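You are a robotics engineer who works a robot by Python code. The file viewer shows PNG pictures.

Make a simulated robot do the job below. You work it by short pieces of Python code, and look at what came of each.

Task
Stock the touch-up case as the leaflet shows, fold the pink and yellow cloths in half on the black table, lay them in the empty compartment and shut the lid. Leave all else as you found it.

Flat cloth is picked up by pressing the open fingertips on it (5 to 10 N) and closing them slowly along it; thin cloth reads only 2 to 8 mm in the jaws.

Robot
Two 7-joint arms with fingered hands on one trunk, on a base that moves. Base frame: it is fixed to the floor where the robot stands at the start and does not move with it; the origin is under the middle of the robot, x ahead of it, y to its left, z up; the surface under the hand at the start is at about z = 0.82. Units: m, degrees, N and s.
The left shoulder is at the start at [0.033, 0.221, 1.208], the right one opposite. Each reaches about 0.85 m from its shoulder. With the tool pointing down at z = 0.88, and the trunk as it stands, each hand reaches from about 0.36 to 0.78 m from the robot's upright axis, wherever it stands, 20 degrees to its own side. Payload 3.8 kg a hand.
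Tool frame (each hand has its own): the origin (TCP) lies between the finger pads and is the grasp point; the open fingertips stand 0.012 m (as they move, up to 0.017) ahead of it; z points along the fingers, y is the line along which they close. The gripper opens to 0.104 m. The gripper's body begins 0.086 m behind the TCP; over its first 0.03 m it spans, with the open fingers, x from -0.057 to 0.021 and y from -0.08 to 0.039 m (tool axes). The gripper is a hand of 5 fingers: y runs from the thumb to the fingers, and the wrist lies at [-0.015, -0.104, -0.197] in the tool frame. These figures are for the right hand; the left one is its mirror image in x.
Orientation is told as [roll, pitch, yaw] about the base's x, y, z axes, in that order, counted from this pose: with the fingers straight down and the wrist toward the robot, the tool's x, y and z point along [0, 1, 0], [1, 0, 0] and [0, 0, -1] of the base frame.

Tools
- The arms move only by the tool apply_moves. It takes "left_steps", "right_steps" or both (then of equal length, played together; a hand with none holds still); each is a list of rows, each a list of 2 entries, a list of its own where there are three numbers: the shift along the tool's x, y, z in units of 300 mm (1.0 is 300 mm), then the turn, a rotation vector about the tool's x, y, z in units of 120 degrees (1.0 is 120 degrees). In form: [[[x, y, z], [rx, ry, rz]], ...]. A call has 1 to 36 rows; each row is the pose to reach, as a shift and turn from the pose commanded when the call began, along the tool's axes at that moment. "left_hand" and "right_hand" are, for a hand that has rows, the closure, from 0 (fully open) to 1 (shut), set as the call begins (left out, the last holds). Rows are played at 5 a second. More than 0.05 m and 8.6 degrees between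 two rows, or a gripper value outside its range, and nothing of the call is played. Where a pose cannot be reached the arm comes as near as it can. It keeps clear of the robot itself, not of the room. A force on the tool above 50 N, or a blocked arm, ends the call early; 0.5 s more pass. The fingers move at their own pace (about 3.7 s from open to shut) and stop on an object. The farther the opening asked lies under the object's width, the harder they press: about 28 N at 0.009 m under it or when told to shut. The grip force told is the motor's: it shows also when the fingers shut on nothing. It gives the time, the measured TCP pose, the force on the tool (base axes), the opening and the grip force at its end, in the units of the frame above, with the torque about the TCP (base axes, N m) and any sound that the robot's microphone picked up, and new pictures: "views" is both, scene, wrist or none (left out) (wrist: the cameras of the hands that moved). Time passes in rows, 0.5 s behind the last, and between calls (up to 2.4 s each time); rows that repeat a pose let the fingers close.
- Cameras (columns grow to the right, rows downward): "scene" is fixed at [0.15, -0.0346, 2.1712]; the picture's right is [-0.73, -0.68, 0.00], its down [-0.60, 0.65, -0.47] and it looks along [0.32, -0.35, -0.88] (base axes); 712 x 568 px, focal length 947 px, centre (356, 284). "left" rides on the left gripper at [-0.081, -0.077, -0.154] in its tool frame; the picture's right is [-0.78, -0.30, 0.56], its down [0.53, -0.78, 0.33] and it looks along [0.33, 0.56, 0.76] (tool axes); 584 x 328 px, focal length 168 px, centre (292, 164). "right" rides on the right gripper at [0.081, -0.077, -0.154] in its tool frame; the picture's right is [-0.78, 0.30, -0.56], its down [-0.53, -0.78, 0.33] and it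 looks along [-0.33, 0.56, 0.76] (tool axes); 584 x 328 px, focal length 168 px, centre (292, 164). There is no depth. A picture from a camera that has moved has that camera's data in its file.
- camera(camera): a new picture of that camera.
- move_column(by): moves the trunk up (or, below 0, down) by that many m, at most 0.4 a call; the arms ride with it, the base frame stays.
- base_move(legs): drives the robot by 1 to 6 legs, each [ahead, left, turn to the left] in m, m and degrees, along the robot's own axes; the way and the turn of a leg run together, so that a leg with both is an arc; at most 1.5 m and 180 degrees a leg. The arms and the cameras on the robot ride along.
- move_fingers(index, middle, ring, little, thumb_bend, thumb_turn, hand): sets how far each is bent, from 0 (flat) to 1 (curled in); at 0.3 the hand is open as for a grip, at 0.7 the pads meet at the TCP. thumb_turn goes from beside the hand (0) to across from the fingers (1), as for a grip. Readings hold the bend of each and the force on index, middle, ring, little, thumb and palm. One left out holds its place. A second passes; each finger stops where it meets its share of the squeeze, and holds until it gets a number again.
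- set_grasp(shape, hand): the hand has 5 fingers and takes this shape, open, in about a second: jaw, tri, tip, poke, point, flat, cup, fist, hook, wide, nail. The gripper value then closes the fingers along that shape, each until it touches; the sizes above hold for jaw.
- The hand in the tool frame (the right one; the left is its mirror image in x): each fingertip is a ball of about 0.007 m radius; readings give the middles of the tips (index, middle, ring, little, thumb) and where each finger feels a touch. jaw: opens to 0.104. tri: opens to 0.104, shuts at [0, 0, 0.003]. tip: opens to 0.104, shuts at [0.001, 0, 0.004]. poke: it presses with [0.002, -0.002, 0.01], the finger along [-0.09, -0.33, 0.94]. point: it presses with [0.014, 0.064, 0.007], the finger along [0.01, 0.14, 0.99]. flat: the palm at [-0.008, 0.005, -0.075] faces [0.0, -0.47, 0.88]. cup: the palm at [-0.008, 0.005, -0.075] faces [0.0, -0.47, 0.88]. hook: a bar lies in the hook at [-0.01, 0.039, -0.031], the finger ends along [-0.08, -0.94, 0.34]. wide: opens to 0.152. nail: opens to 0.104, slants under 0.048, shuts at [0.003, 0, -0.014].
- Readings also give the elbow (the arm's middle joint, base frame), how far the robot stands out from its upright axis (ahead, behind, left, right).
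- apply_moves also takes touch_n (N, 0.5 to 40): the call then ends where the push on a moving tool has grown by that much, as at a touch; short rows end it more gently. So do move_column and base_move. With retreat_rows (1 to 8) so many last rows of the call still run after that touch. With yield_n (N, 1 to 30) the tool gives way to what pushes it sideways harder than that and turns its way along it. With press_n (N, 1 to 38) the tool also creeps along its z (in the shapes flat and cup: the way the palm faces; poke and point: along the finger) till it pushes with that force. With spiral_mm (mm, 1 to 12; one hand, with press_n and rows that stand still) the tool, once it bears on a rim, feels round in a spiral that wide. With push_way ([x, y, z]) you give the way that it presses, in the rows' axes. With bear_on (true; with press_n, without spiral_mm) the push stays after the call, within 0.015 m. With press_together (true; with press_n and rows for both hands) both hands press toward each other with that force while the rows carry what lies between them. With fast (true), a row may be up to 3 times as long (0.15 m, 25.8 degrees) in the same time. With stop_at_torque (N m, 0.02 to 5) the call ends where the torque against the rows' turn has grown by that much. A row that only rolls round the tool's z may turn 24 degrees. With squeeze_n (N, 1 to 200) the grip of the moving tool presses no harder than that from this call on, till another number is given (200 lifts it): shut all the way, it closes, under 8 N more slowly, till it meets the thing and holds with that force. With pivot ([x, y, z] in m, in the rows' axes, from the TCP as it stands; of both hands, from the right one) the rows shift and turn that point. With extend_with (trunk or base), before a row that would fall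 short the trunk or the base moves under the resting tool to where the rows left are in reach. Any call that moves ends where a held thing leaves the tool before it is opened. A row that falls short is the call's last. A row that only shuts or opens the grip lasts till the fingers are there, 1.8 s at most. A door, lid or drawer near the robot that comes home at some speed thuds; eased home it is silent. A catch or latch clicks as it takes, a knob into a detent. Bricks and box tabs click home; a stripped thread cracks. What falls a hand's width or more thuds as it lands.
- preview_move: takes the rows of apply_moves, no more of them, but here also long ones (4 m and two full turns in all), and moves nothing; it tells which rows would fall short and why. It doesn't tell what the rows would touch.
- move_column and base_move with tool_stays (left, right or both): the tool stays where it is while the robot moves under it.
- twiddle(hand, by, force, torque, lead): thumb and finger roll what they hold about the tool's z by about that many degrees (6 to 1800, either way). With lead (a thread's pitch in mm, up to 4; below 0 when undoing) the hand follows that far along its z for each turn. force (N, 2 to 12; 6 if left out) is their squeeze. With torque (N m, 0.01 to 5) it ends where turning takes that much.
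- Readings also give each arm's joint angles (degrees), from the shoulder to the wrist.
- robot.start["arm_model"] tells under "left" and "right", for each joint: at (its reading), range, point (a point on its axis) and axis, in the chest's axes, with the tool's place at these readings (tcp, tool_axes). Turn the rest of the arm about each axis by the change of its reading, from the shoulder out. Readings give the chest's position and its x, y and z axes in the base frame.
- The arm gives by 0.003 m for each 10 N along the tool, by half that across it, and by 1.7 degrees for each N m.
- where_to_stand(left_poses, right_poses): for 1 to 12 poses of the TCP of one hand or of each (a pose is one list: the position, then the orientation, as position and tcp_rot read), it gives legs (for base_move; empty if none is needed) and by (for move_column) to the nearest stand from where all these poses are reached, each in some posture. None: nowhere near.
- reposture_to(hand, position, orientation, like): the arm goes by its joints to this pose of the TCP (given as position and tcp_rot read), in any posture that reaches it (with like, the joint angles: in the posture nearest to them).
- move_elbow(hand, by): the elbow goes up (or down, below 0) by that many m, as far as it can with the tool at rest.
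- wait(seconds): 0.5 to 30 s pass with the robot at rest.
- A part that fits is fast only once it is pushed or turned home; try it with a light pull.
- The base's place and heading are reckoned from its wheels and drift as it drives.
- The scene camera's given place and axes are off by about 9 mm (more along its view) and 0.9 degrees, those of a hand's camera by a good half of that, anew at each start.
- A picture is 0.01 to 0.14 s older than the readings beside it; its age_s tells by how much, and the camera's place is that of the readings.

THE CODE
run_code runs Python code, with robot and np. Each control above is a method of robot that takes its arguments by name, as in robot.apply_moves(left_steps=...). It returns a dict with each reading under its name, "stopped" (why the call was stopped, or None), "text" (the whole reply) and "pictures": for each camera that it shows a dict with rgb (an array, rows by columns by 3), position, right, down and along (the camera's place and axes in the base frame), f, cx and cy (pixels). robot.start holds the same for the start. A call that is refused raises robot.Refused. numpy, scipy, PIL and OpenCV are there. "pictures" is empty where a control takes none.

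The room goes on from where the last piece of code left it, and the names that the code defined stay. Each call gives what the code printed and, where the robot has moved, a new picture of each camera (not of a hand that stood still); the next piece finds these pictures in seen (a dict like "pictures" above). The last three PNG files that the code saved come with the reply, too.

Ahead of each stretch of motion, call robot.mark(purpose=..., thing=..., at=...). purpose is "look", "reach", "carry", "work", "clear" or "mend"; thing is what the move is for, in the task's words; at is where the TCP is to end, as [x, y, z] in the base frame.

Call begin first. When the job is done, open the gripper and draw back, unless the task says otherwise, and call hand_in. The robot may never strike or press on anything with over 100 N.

Request:
begin()

```text
The code runs in /workdir/runs/start0.
clock: 0.0
left_position: [0.5131, -0.0385, 1.1634]
left_tcp_rot: [0.2, 0.0, 0.4]
left_contact_force: [0.0, 0.0, 0.0]
left_ft_torque: [0.0, 0.0, 0.0]
left_width: 0.1035
left_gripper_force: 0.2
left_shape: jaw
left_bend: [0.3, 0.3, 0.3, 0.3, 0.3, 0.97]
left_finger forces: [0.1, 0.0, 0.0, 0.0, 0.0, 0.1]
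left_fingertips: [[-0.0062, 0.058, 0.0038], [0.0111, 0.0593, 0.0041], [0.028, 0.0595, 0.0001], [0.0434, 0.0575, -0.0185], [0.0008, -0.059, 0.0023]]
left_joint angles: [102.4, 15.8, -73.5, 92.0, -118.2, 98.2, -109.7]
left_elbow: [0.3179, 0.2739, 1.255]
right_position: [0.3949, -0.4472, 1.0938]
right_tcp_rot: [0.1, 0.2, 0.3]
right_contact_force: [0.0, 0.0, 0.0]
right_ft_torque: [0.0, 0.0, 0.0]
right_width: 0.1038
right_gripper_force: 0.0
right_shape: jaw
right_bend: [0.3, 0.3, 0.3, 0.3, 0.3, 0.97]
right_finger forces: [0.1, 0.0, 0.0, 0.0, 0.0, 0.1]
right_fingertips: [[0.0062, 0.0577, 0.0025], [-0.0107, 0.0588, 0.0046], [-0.028, 0.0592, -0.0001], [-0.0428, 0.0572, -0.0193], [0.0003, -0.0591, 0.0013]]
right_joint angles: [38.4, 125.5, -37.4, 119.9, 111.3, -40.9, 8.3]
right_elbow: [-0.0331, -0.4691, 1.3501]
trunk travel left (down, up): [-0.282, 0.174]
robot x, y, heading: [0.0027, 0.0004, -0.1]
stands out: [0.59, 0.32, 0.34, 0.54]
chest position: [-0.0062, -0.0, 1.2107]
chest axes: [[0.9967, 0.0, -0.0814], [0.0, 1.0, 0.0001], [0.0814, -0.0001, 0.9967]]
at 0 s; pictures: scene, right, left
```

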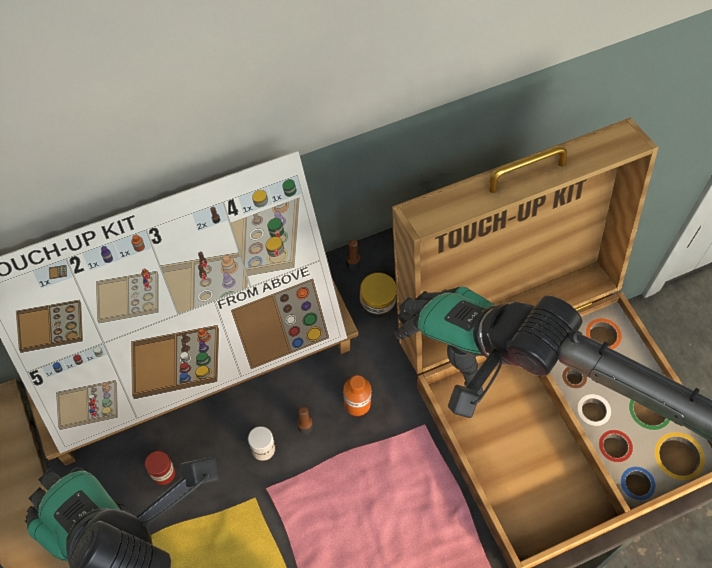

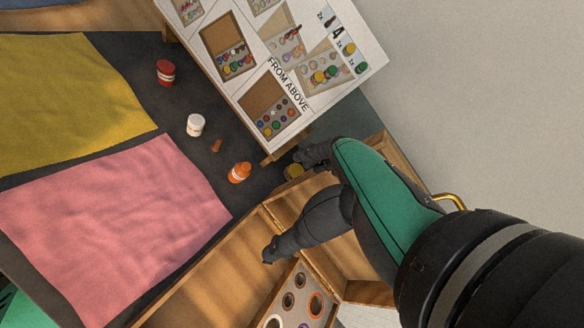

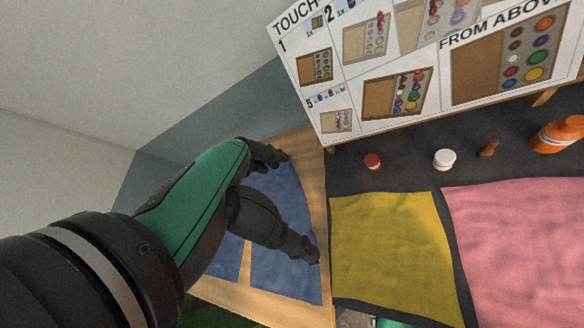

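```python
from PIL import Image
import cv2, os
print(robot.start.keys())
P=robot.start['pictures']
for k,v in P.items():
    print(k,{a:b for a,b in v.items() if a!='rgb'})
print(robot.start['arm_model'])
def crop(p,box,s,name):
    im=Image.fromarray(p['rgb'] if isinstance(p,dict) else p).crop(box)
    im=im.resize((int(im.width*s),int(im.height*s)),Image.LANCZOS); im.save(name)
crop(P['scene'],(0,140,360,460),4,'a.png')
crop(P['scene'],(340,100,712,568),3,'b.png')
crop(P['left'],(260,0,584,200),4,'c.png')
```

```text
dict_keys(['stopped', 'text', 'clock', 'left_position', 'left_tcp_rot', 'left_contact_force', 'left_ft_torque', 'left_width', 'left_gripper_force', 'left_shape', 'left_bend', 'left_finger forces', 'left_fingertips', 'left_joint angles', 'left_elbow', 'right_position', 'right_tcp_rot', 'right_contact_force', 'right_ft_torque', 'right_width', 'right_gripper_force', 'right_shape', 'right_bend', 'right_finger forces', 'right_fingertips', 'right_joint angles', 'right_elbow', 'trunk travel left (down, up)', 'robot x, y, heading', 'stands out', 'chest position', 'chest axes', 'pictures', 'arm_model'])
scene {'position': array([ 0.15  , -0.0346,  2.1712]), 'right': array([-0.7336, -0.6796,  0.    ]), 'down': array([-0.5997,  0.6473, -0.4706]), 'along': array([ 0.3198, -0.3452, -0.8824]), 'f': 946.6, 'cx': 356.0, 'cy': 284.0, 'age_s': 0.086}
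right {'position': array([ 0.317 , -0.3676,  1.2481]), 'right': array([ 0.3019, -0.775 ,  0.5551]), 'down': array([-0.7757, -0.5382, -0.3295]), 'along': array([ 0.5541, -0.3312, -0.7637]), 'f': 168.1, 'cx': 292.0, 'cy': 164.0, 'age_s': 0.052}
left {'position': array([ 0.4372, -0.1196,  1.3186]), 'right': array([-0.2912, -0.7769, -0.5583]), 'down': array([-0.7815,  0.5298, -0.3295]), 'along': array([ 0.5517,  0.3404, -0.7614]), 'f': 168.1, 'cx': 292.0, 'cy': 164.0, 'age_s': 0.048}
{'left': {'at': [102.38, 15.84, -73.5, 91.97, -118.17, 98.2, -109.72], 'range': [[-66.0, 170.0], [-23.0, 147.0], [-147.0, 147.0], [2.0, 144.0], [-164.0, 164.0], [-115.0, 115.0], [-172.0, 172.0]], 'point': [[0.0398, 0.1522, 0.0002], [0.0398, 0.2212, 0.0002], [0.1221, 0.2452, 0.0183], [0.3199, 0.2737, 0.0704], [0.3649, 0.1831, 0.1111], [0.4011, -0.0246, 0.1839], [0.4376, -0.0242, 0.1428]], 'axis': [[0.0, -1.0, 0.0001], [-0.2147, 0.0001, 0.9767], [-0.9396, -0.273, -0.2065], [0.2815, -0.2733, -0.9198], [-0.1622, 0.9312, -0.3264], [0.7008, 0.3416, 0.6263], [-0.6644, -0.007, 0.7473]], 'slides': [False, False, False, False, False, False, False], 'tcp': [0.5213, -0.0382, -0.0043], 'tool_axes': [[-0.0079, 1.0, 0.0024], [0.9967, 0.0077, 0.0809], [0.0809, 0.003, -0.9967]]}, 'right': {'at': [38.39, 125.53, -37.43, 119.9, 111.33, -40.94, 8.3], 'range': [[-66.0, 170.0], [-23.0, 147.0], [-147.0, 147.0], [2.0, 144.0], [-164.0, 164.0], [-115.0, 115.0], [-172.0, 172.0]], 'point': [[0.0398, -0.1519, 0.0003], [0.0398, -0.221, 0.0003], [0.0081, -0.2923, 0.0402], [-0.0381, -0.4691, 0.1364], [0.0698, -0.4847, 0.1354], [0.2896, -0.4625, 0.1052], [0.3261, -0.4623, 0.064]], 'axis': [[0.0, -1.0, 0.0001], [-0.7837, -0.0001, -0.6211], [-0.3609, -0.8138, 0.4555], [0.075, 0.4615, 0.884], [0.9858, 0.0995, -0.1356], [0.1129, -0.989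, 0.0954], [0.6629, 0.0035, -0.7487]], 'slides': [False, False, False, False, False, False, False], 'tcp': [0.4092, -0.4468, -0.0832], 'tool_axes': [[-0.0049, 1.0, 0.0004], [0.9969, 0.0048, 0.0789], [0.0789, 0.0008, -0.9969]]}}
at 0 s; pictures: a.png, b.png, c.png
```

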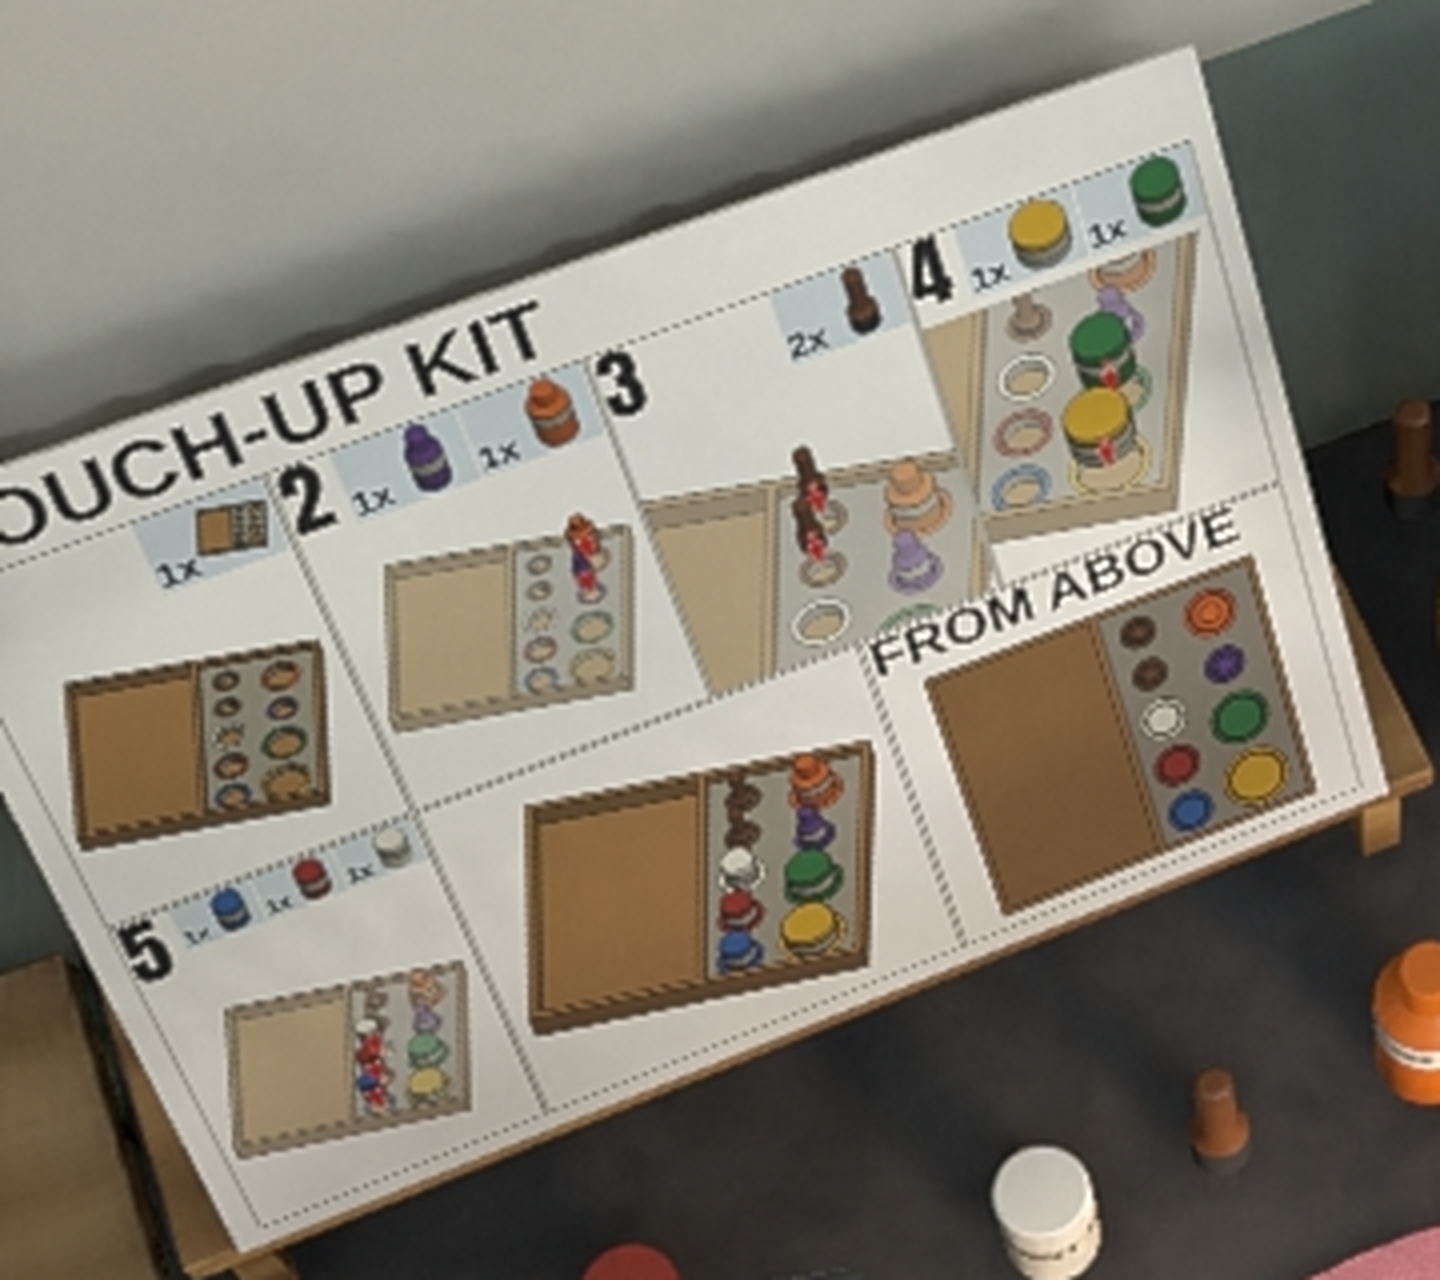

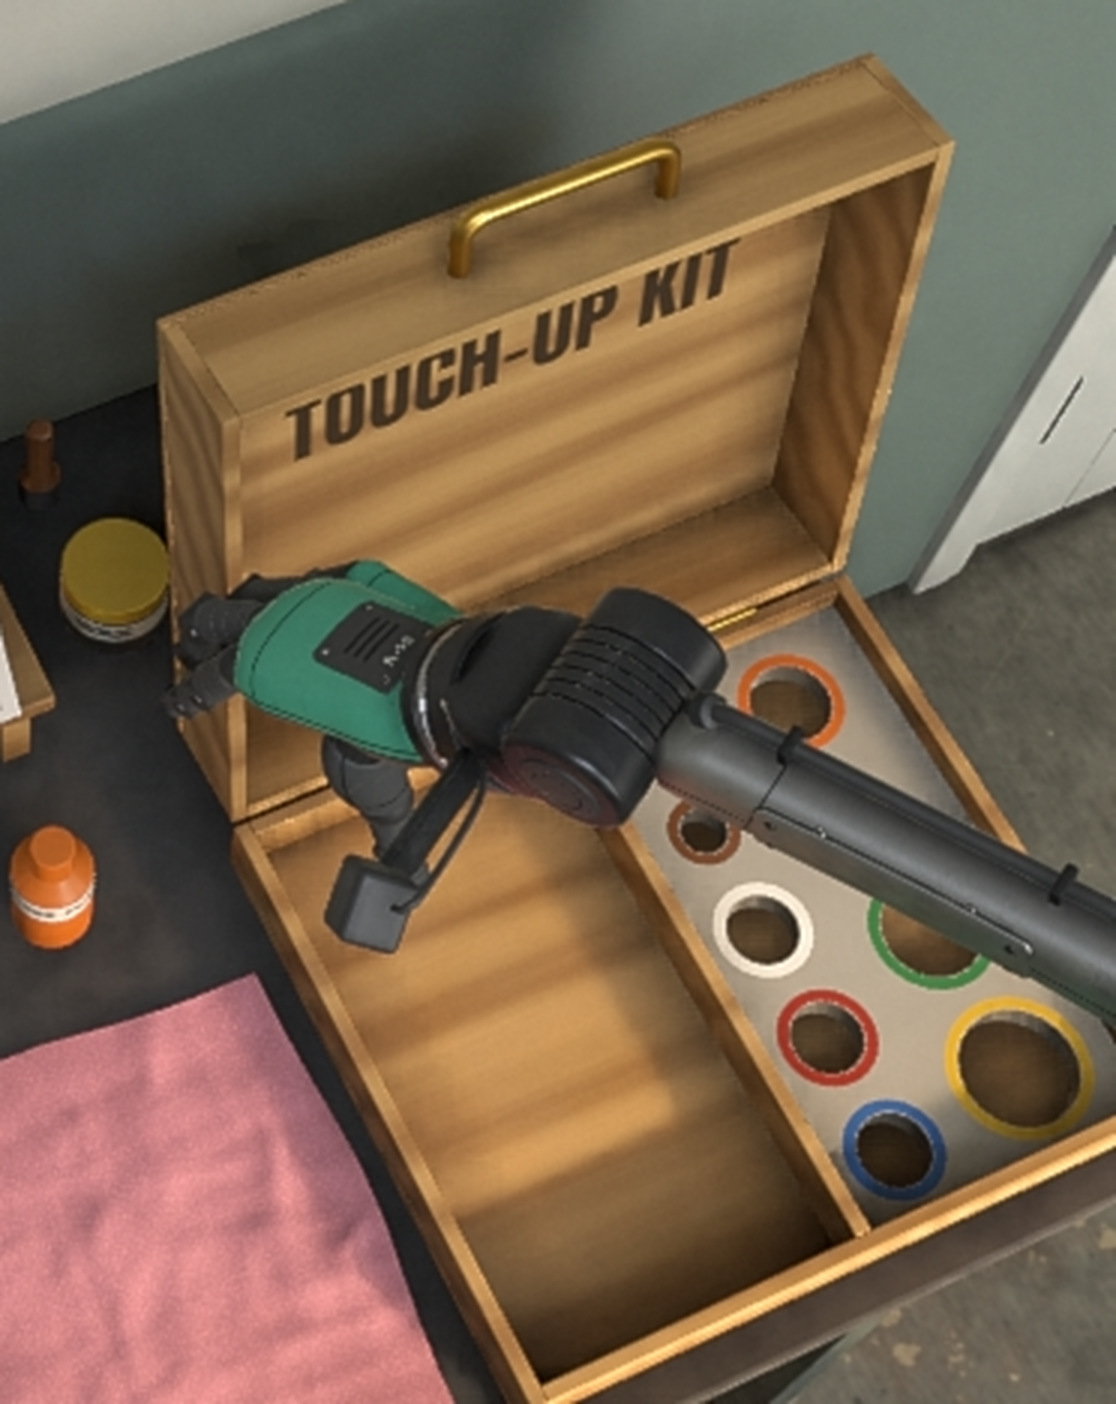

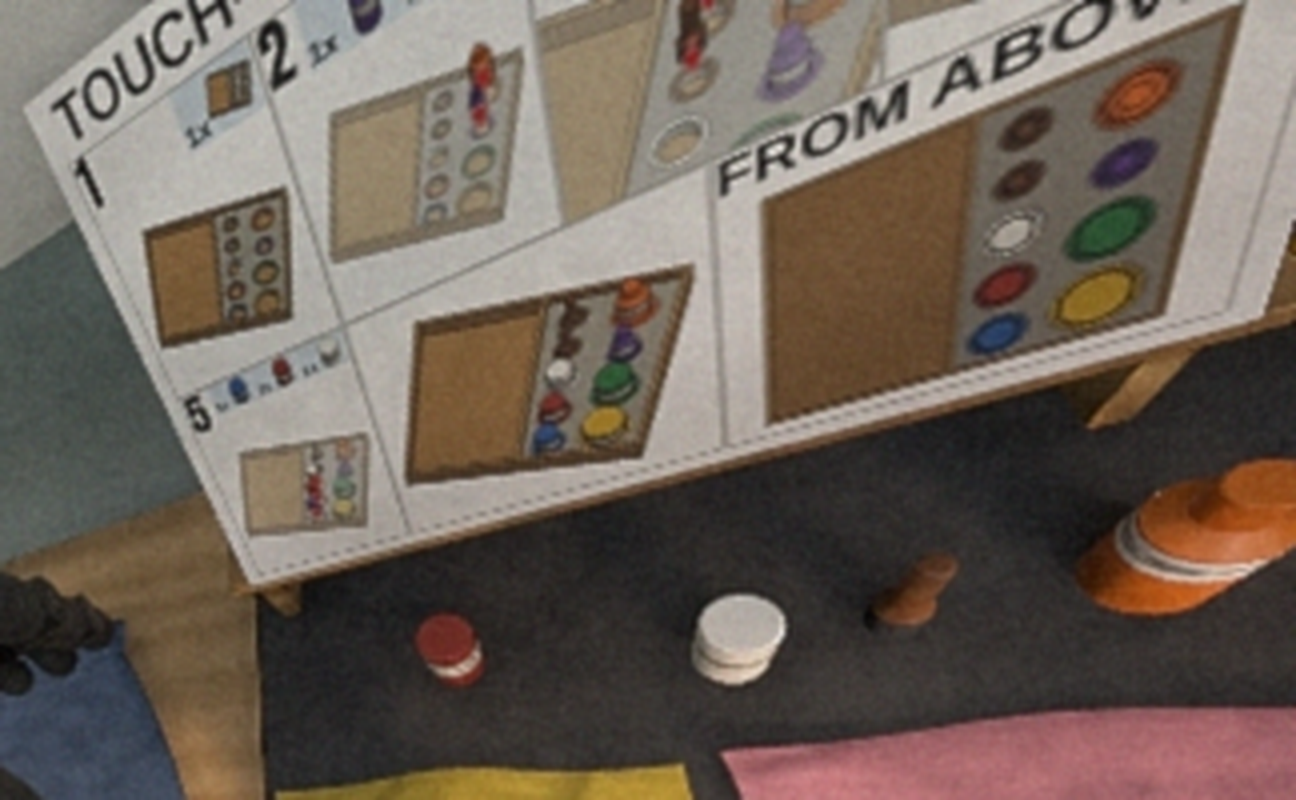

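```python
crop(P['right'],(0,0,584,328),3,'a.png')
crop(P['left'],(0,0,584,328),3,'b.png')
crop(P['scene'],(0,0,712,568),2.2,'c.png')
```

```text
at 0 s; pictures: a.png, b.png, c.png
```

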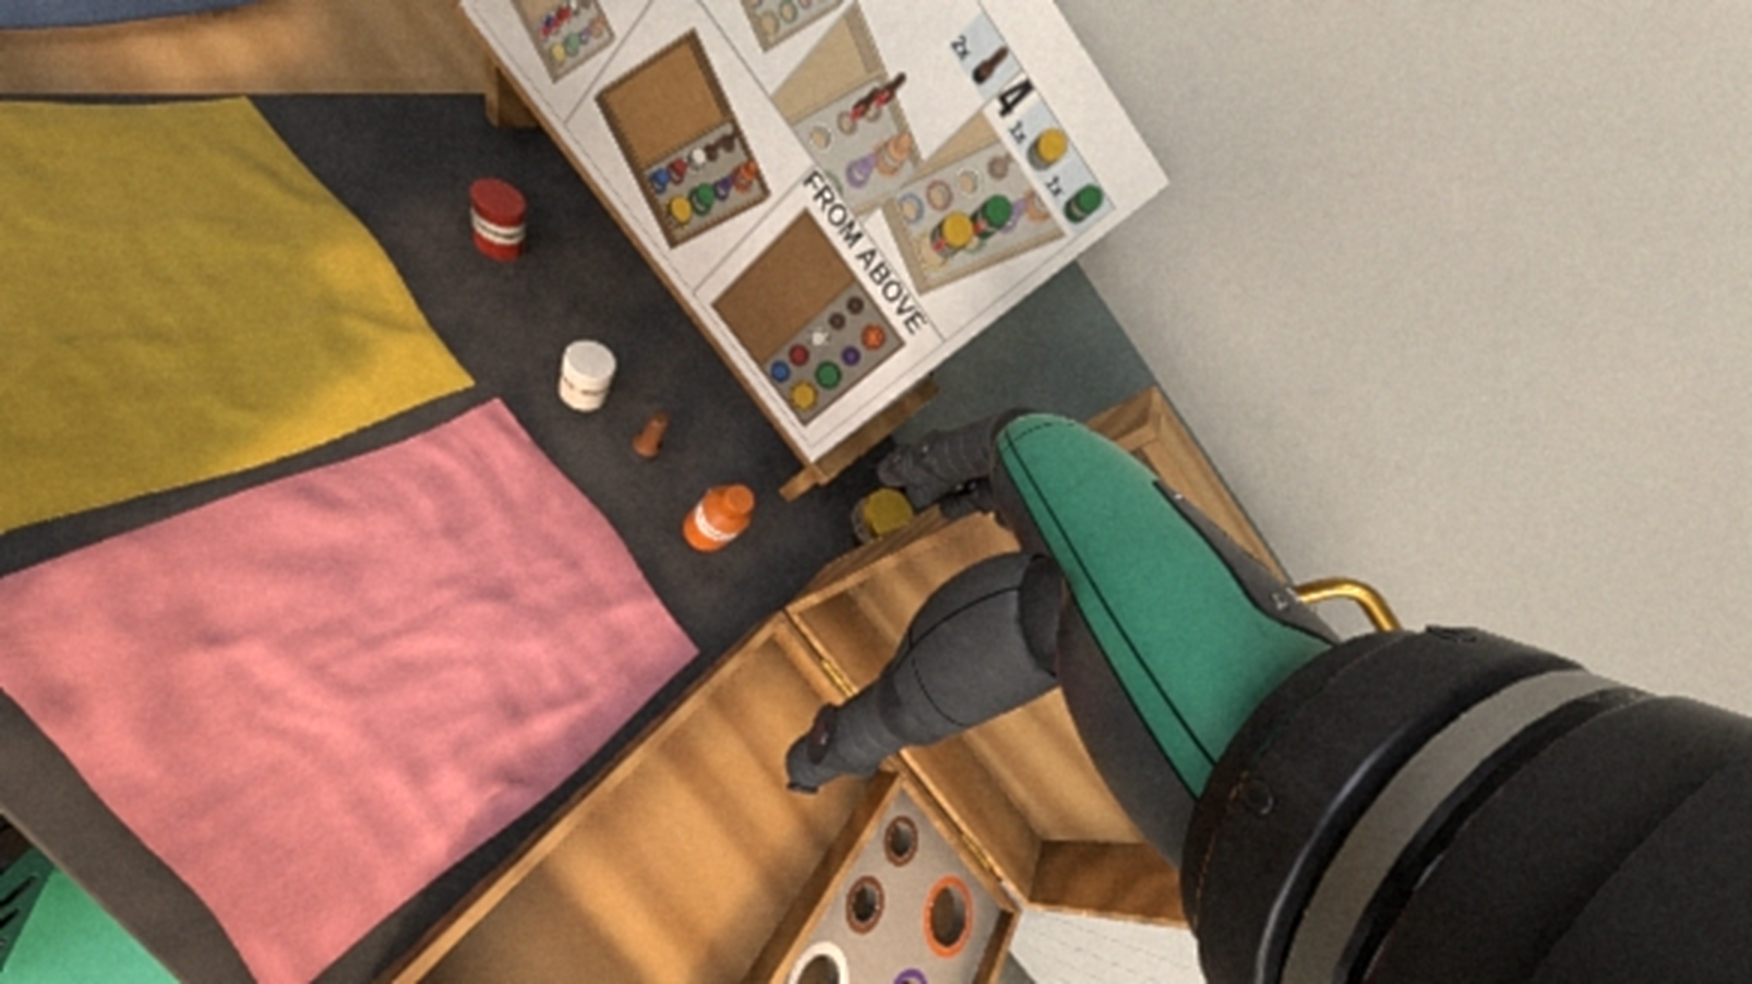

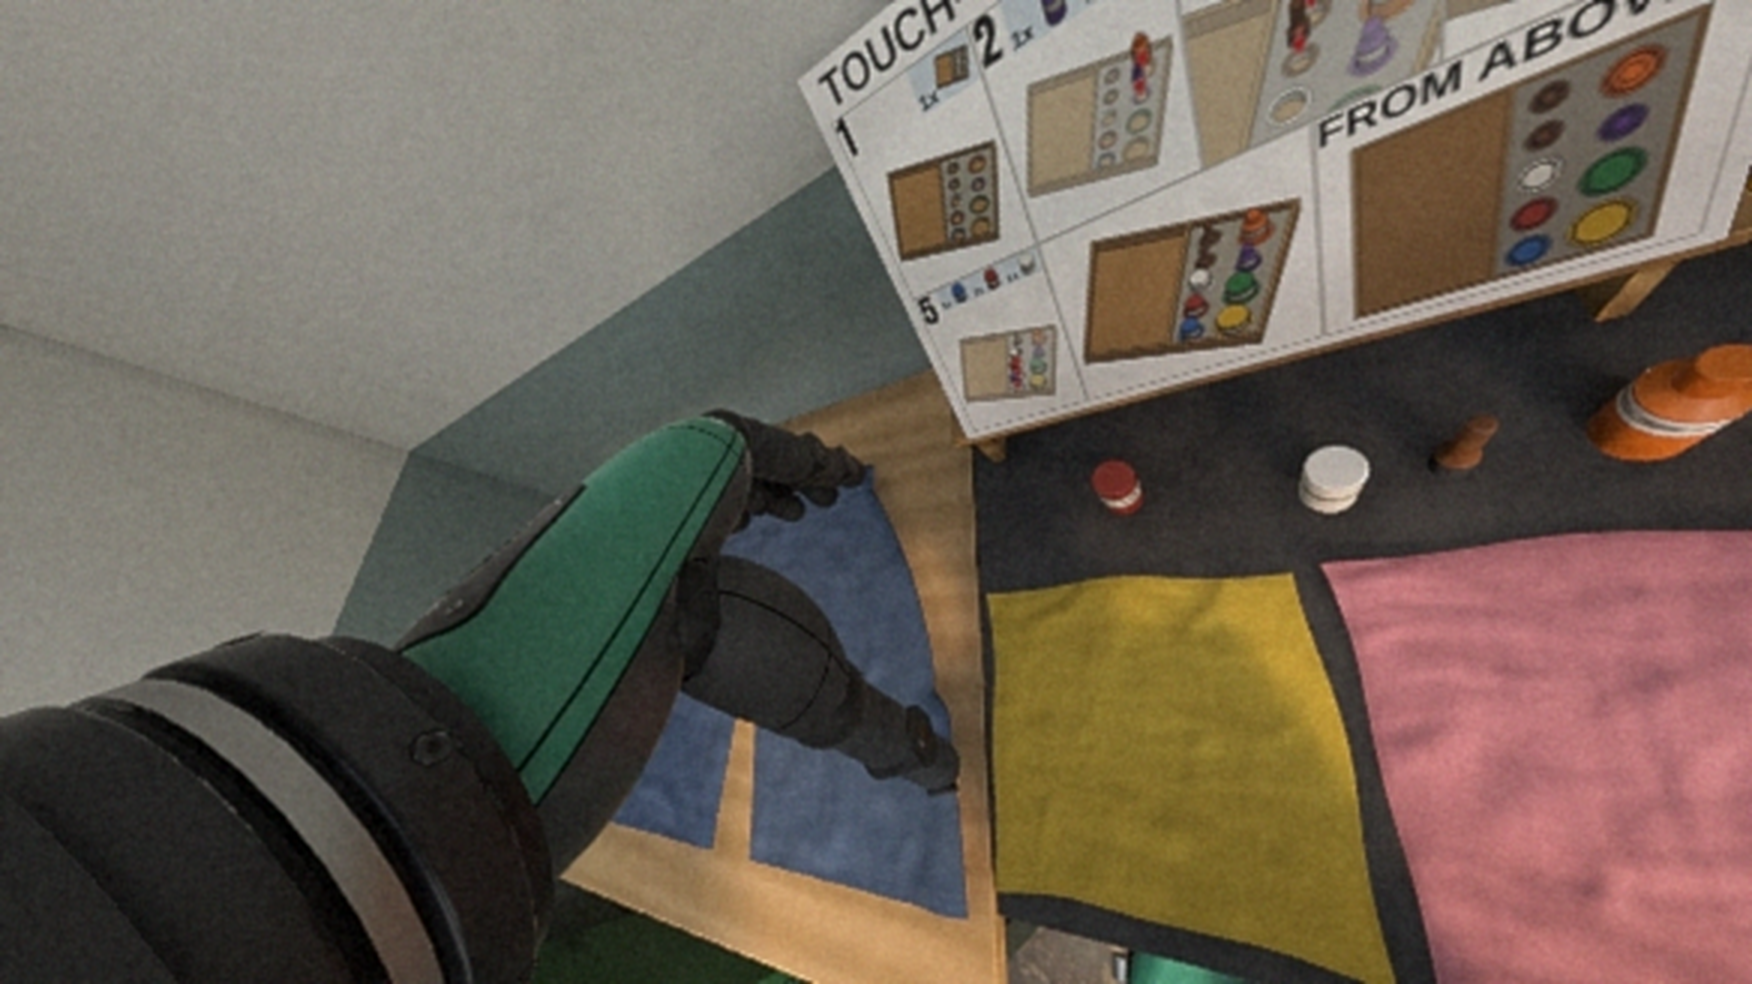

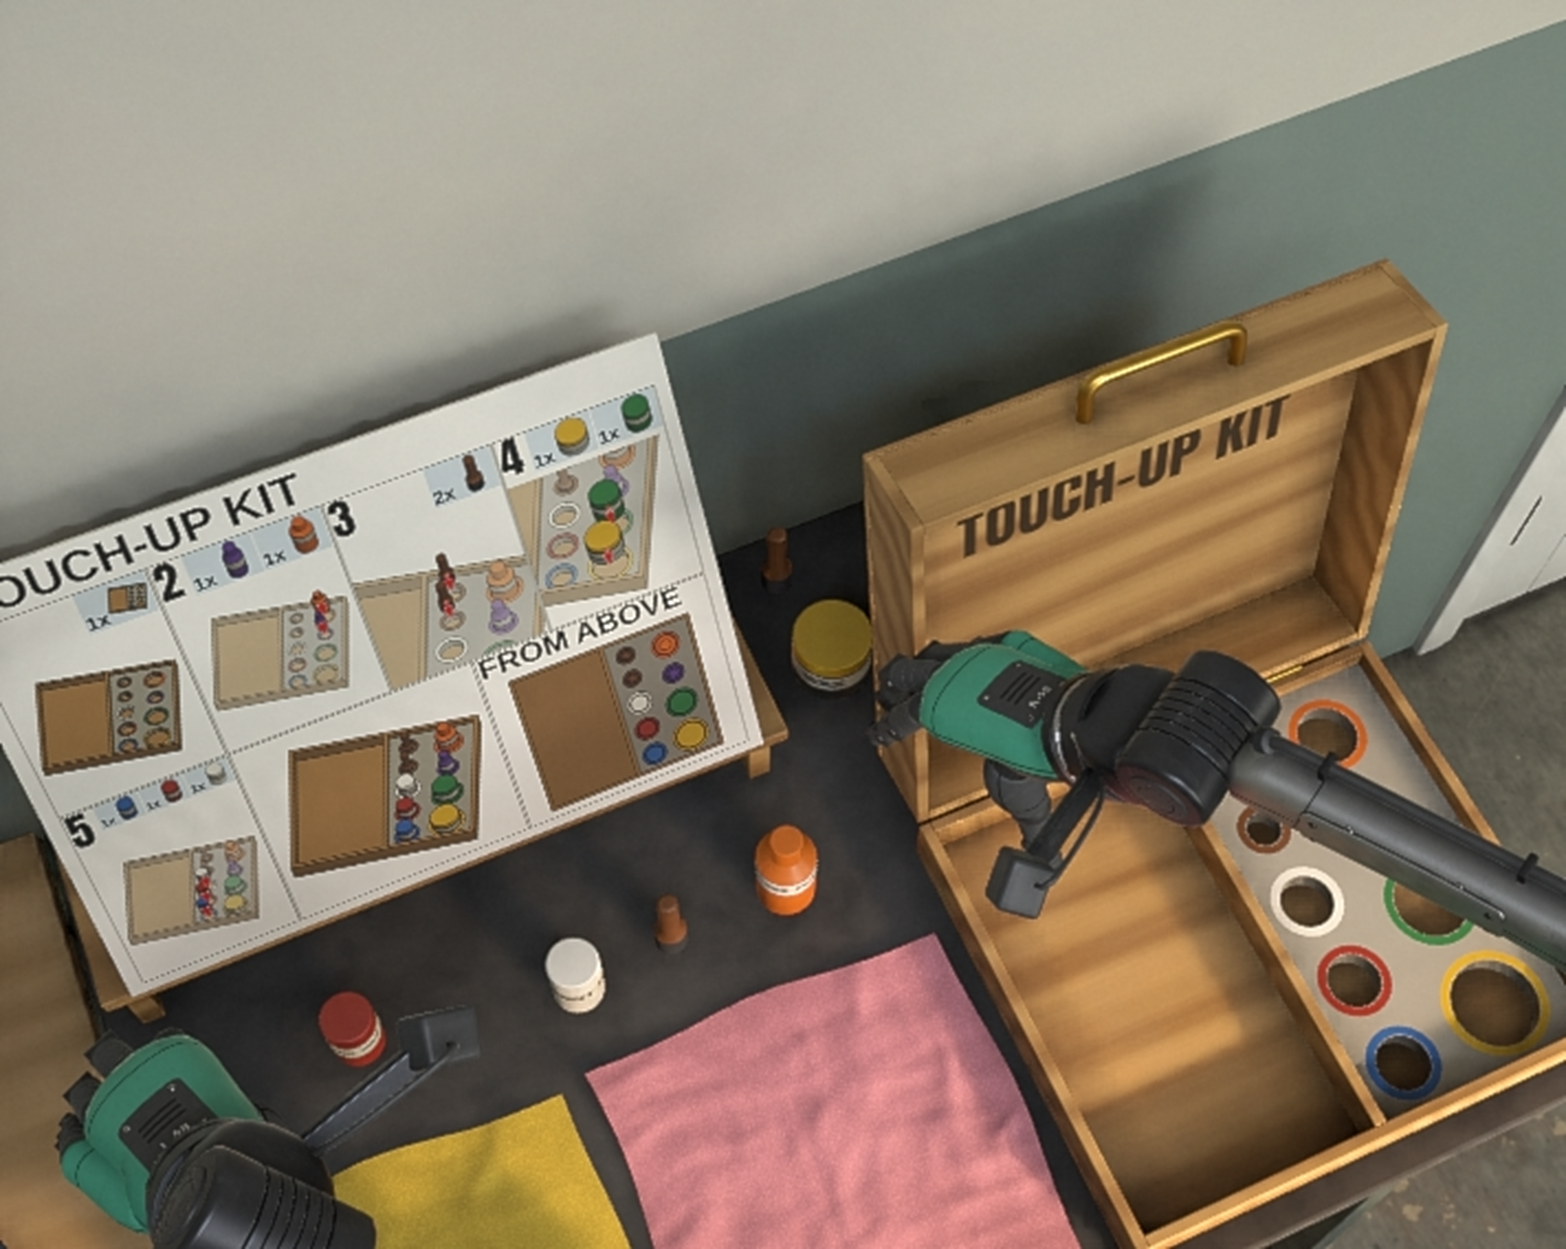

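```python
from scipy.spatial.transform import Rotation as Rot
from PIL import ImageDraw
def ray(p,u,v):
    d=np.array(p['along'])+np.array(p['right'])*(u-p['cx'])/p['f']+np.array(p['down'])*(v-p['cy'])/p['f']
    return d/np.linalg.norm(d)
def onz(p,u,v,z):
    d=ray(p,u,v); o=np.array(p['position']); return o+d*(z-o[2])/d[2]
def proj(p,X):
    X=np.asarray(X,float)-np.array(p['position'])
    a=X@np.array(p['along'])
    return np.stack([p['cx']+p['f']*(X@np.array(p['right']))/a, p['cy']+p['f']*(X@np.array(p['down']))/a],-1)
def tri(obs):
    A=np.zeros((3,3));b=np.zeros(3)
    for p,u,v in obs:
        d=ray(p,u,v);M=np.eye(3)-np.outer(d,d);A+=M;b+=M@np.array(p['position'])
    X=np.linalg.solve(A,b)
    return X,[np.round(proj(p,X)-[u,v],1) for p,u,v in obs]
def ortho(p,z,xr,yr,res=0.001,grid=0.05,name=None):
    xs=np.arange(xr[1],xr[0],-res);ys=np.arange(yr[1],yr[0],-res)
    X,Y=np.meshgrid(xs,ys,indexing='ij')
    W=np.stack([X,Y,np.full_like(X,z)],-1)
    uv=proj(p,W).astype(np.float32)
    front=((W-np.array(p['position']))@np.array(p['along']))>0
    im=cv2.remap(np.ascontiguousarray(p['rgb']),uv[...,0]-0.5,uv[...,1]-0.5,cv2.INTER_CUBIC)
    im[~front]=0
    im=Image.fromarray(im);d=ImageDraw.Draw(im,'RGBA')
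    if grid:
        for x in np.arange(np.ceil(xr[0]/grid)*grid,xr[1],grid):
            r=(xr[1]-x)/res;d.line([(0,r),(im.width,r)],fill=(0,255,255,70));d.text((2,r),'%.2f'%x,fill=(0,255,255,255))
        for y in np.arange(np.ceil(yr[0]/grid)*grid,yr[1],grid):
            c=(yr[1]-y)/res;d.line([(c,0),(c,im.height)],fill=(0,255,255,70));d.text((c+2,2),'%.2f'%y,fill=(0,255,255,255))
    if name: im.save(name)
    return im
S0,R0,L0=P['scene'],P['right'],P['left']
print('red top',tri([(S0,349/2.2,1016/2.2),(R0,498/3,201/3),(L0,1113/3,478/3)]))
print('white top',tri([(S0,573/2.2,964/2.2),(R0,589/3,361/3),(L0,1337/3,467/3)]))
print('orange top',tri([(S0,787/2.2,840/2.2),(R0,739/3,498/3),(L0,1728/3,364/3)]))
print('pink c1',tri([(S0,587/2.2,1073/2.2),(R0,498/3,399/3),(L0,1322/3,564/3)]))
print('yellow c1',tri([(S0,562/2.2,1096/2.2),(R0,474/3,383/3),(L0,1293/3,574/3)]))
print('pink c2',tri([(S0,935/2.2,935/2.2),(R0,698/3,652/3)]))
print('yellow c2',tri([(R0,246/3,97/3),(L0,988/3,594/3)]))
for n,p in zip('abc',(S0,R0,L0)):
    ortho(p,0.82,(-0.1,1.1),(-0.95,0.6),0.001,0.1,n+'.png')
```

```text
red top (array([ 0.63861594, -0.14091585,  0.84545401]), [array([-1.4,  4.2]), array([ 2.3, -0.8]), array([1.4, 0. ])])
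white top (array([ 0.55741777, -0.26860395,  0.84583111]), [array([-0.3,  2.1]), array([ 1.9, -0.5]), array([0.6, 0.7])])
orange top (array([ 0.50649455, -0.42142825,  0.87577945]), [array([-0.8,  1.2]), array([ 1.2, -0.1]), array([0.6, 0.6])])
pink c1 (array([ 0.5092669 , -0.22911624,  0.79999502]), [array([-0.2,  3. ]), array([ 1.7, -0.7]), array([ 0.9, -0.1])])
yellow c1 (array([ 0.51156504, -0.20844006,  0.79711686]), [array([0.2, 2.2]), array([ 1.5, -0.7]), array([0.5, 0.1])])
pink c2 (array([ 0.40325928, -0.46382894,  0.80028038]), [array([0.7, 0.7]), array([ 0.3, -0.5])])
yellow c2 (array([0.61654234, 0.03295027, 0.79360528]), [array([ 1.3, -0.1]), array([0. , 0.7])])
at 0 s; pictures: a.png, b.png, c.png
```

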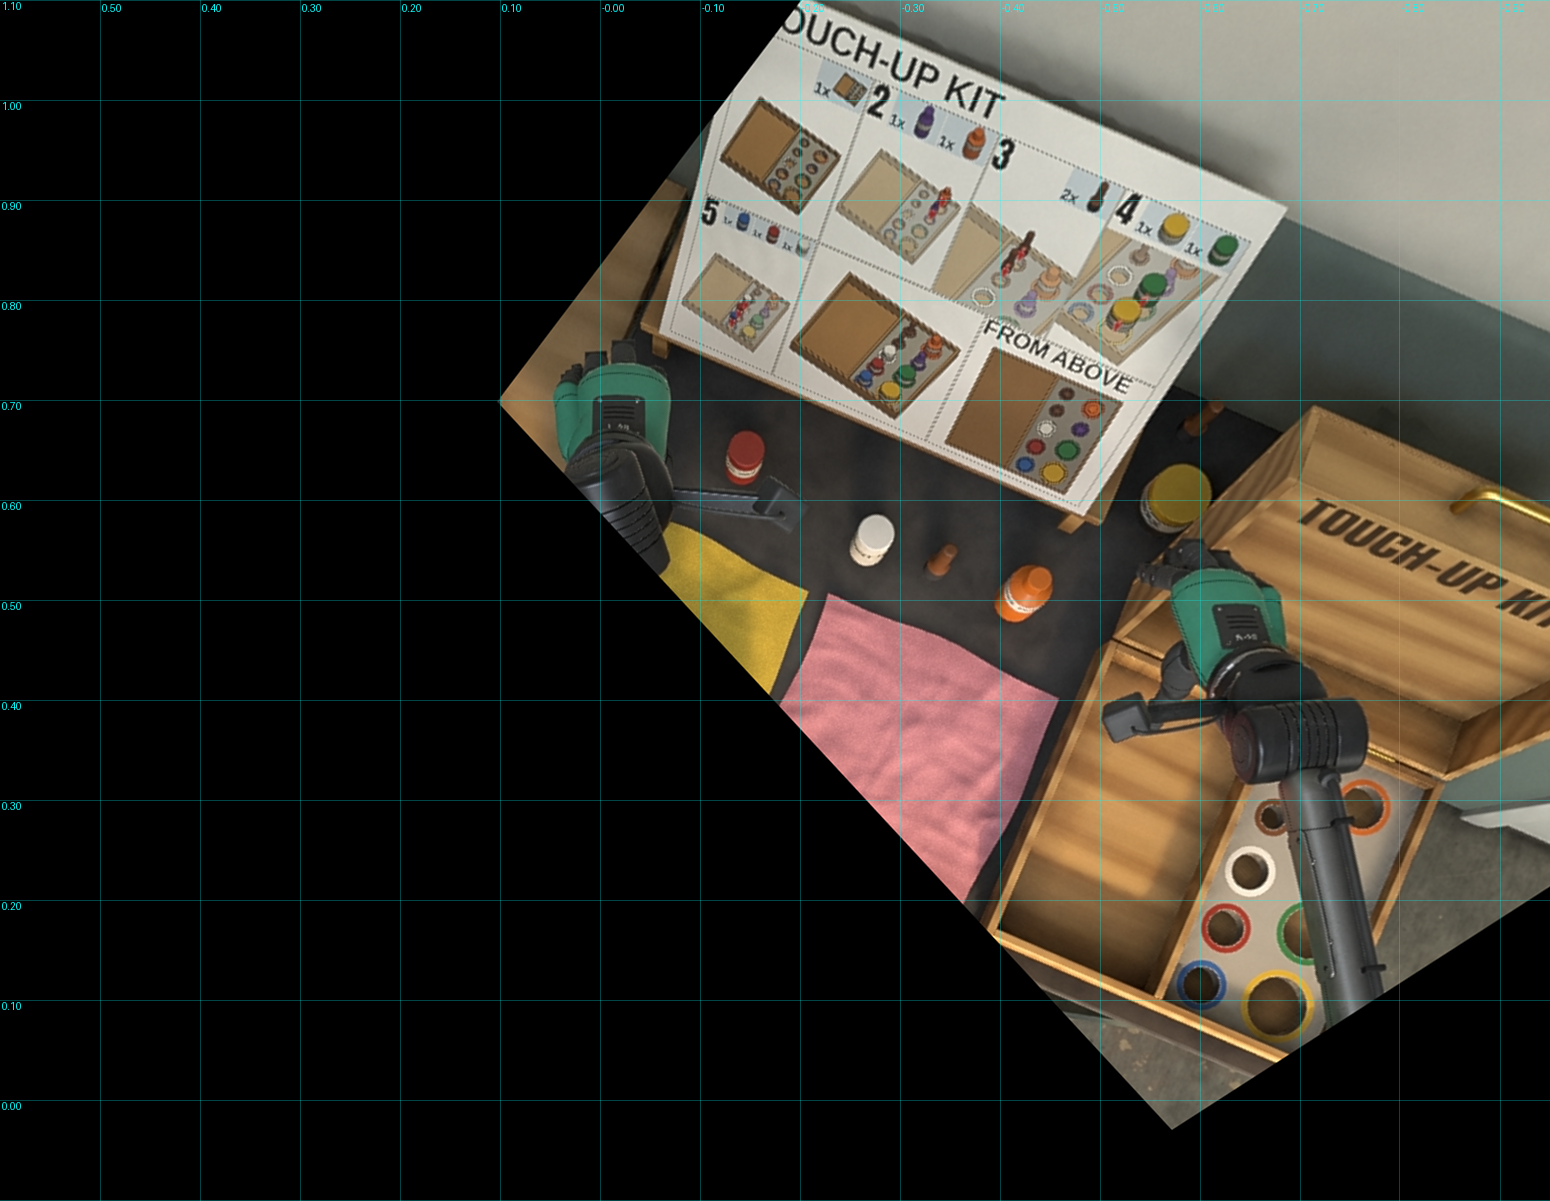

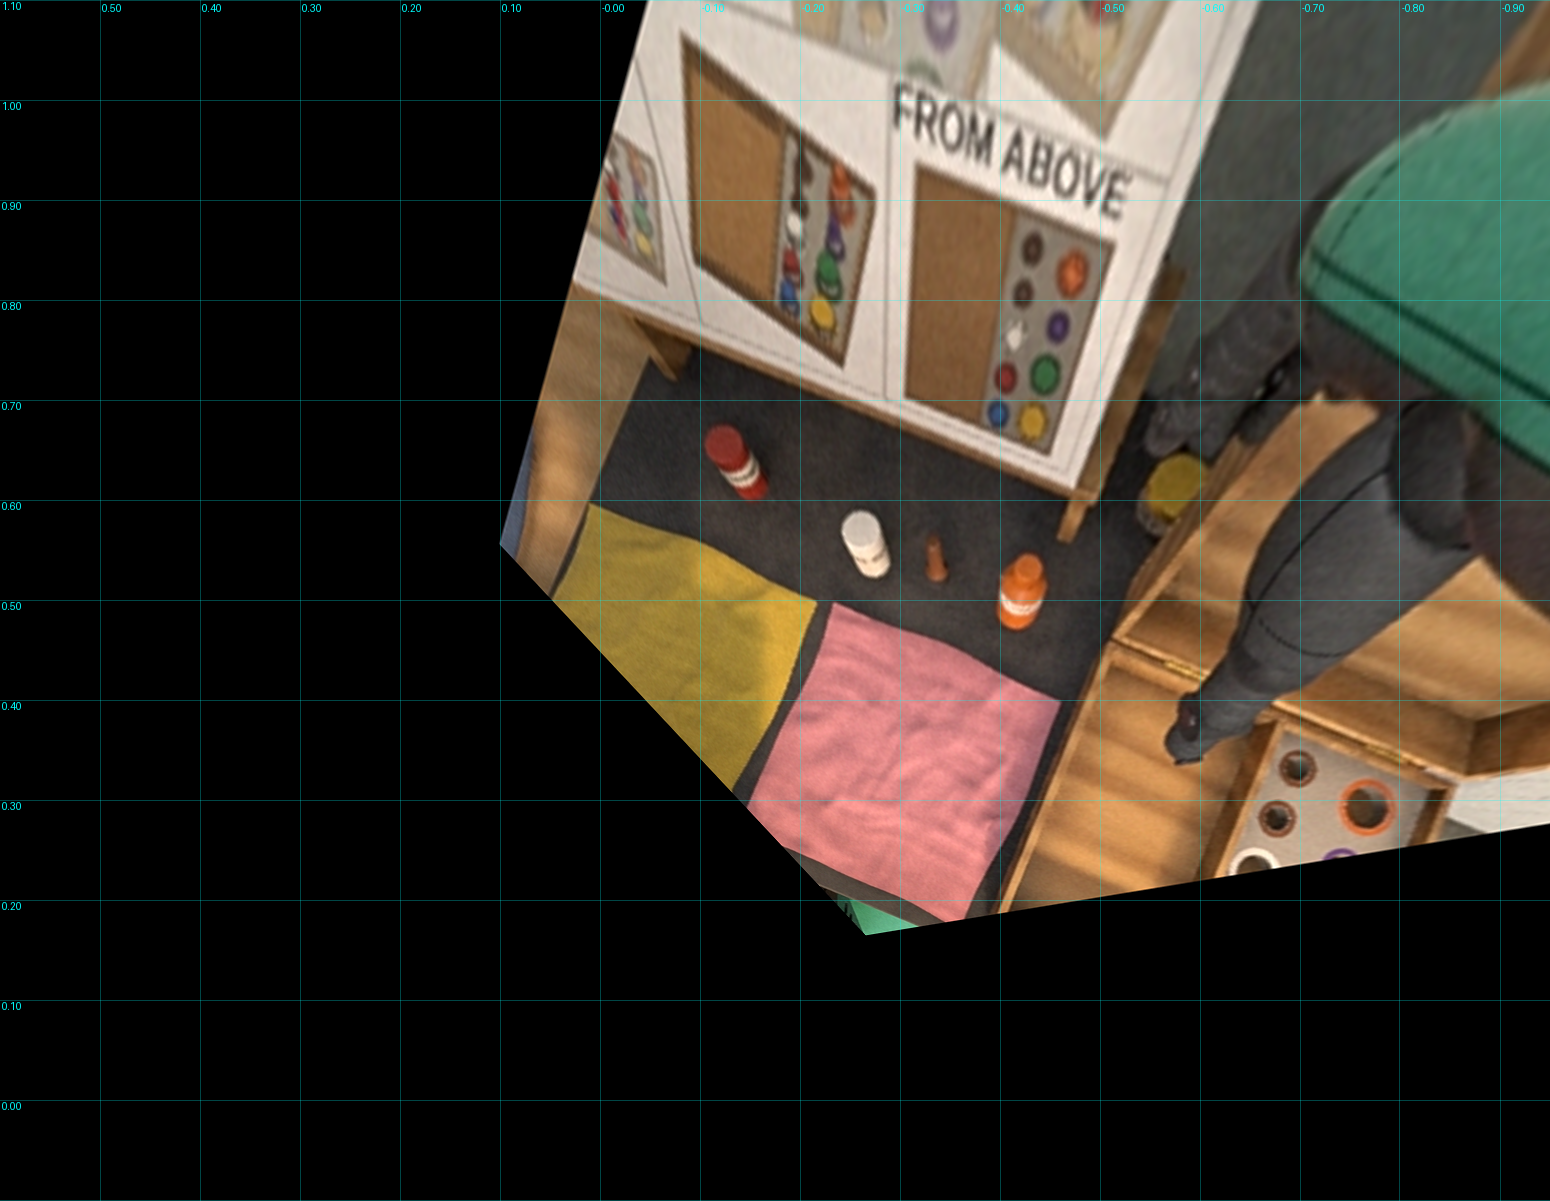

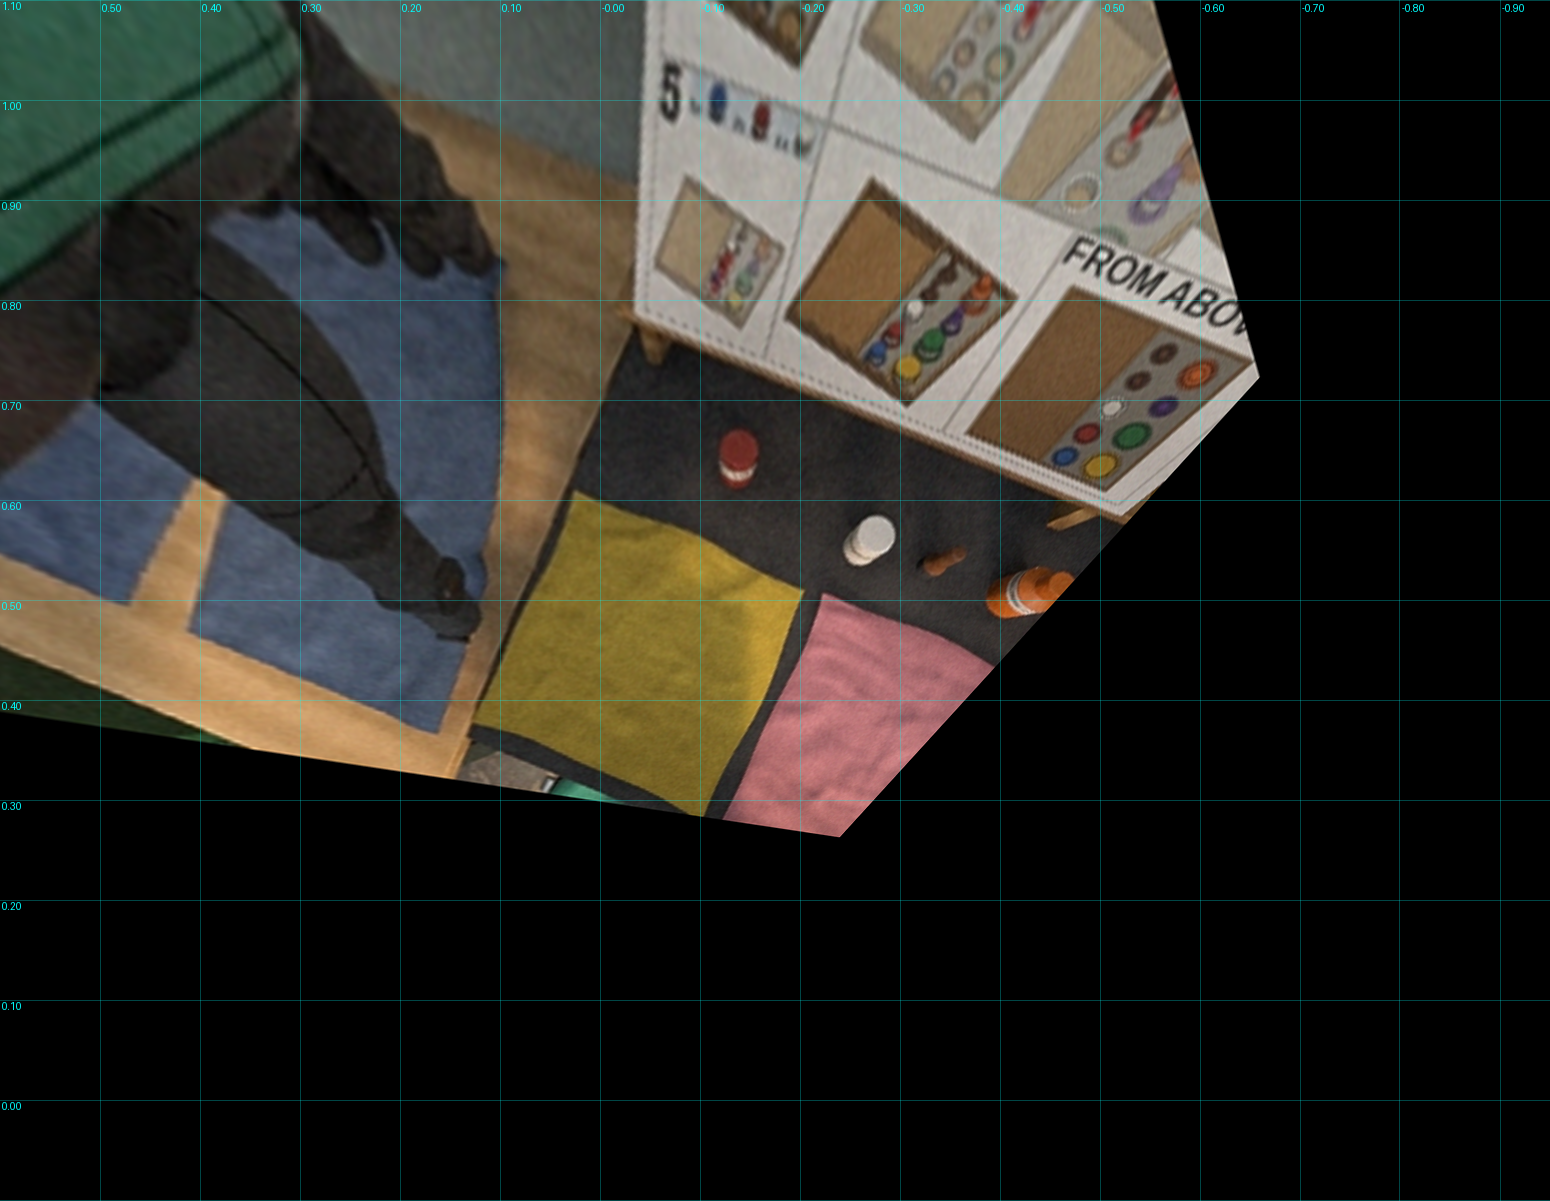

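```python
def gam(rgb,g=0.55): return (255*(rgb/255.)**g).astype(np.uint8)
ims=[robot.camera(camera='scene') for i in range(6)]
print(type(ims[0]), ims[0].keys())
def getpic(r,c): return r['pictures'][c] if 'pictures' in r else r
Sa=dict(getpic(ims[0],'scene')); Sa['rgb']=np.mean([getpic(r,'scene')['rgb'] for r in ims],0).astype(np.uint8)
def avgpic(c,n=5):
    rs=[getpic(robot.camera(camera=c),c) for i in range(n)]
    p=dict(rs[-1]); p['rgb']=np.round(np.mean([r['rgb'] for r in rs],0)).astype(np.uint8); return p
Ra=avgpic('right');La=avgpic('left')
crop(gam(Sa['rgb']),(290,190,450,390),7,'a.png')
crop(gam(Ra['rgb']),(220,80,400,220),7,'b.png')
crop(gam(La['rgb']),(150,100,400,328),5,'c.png')
```

```text
<class 'dict'> dict_keys(['stopped', 'text', 'taken', 'pictures'])
at 0 s; pictures: a.png, b.png, c.png
```

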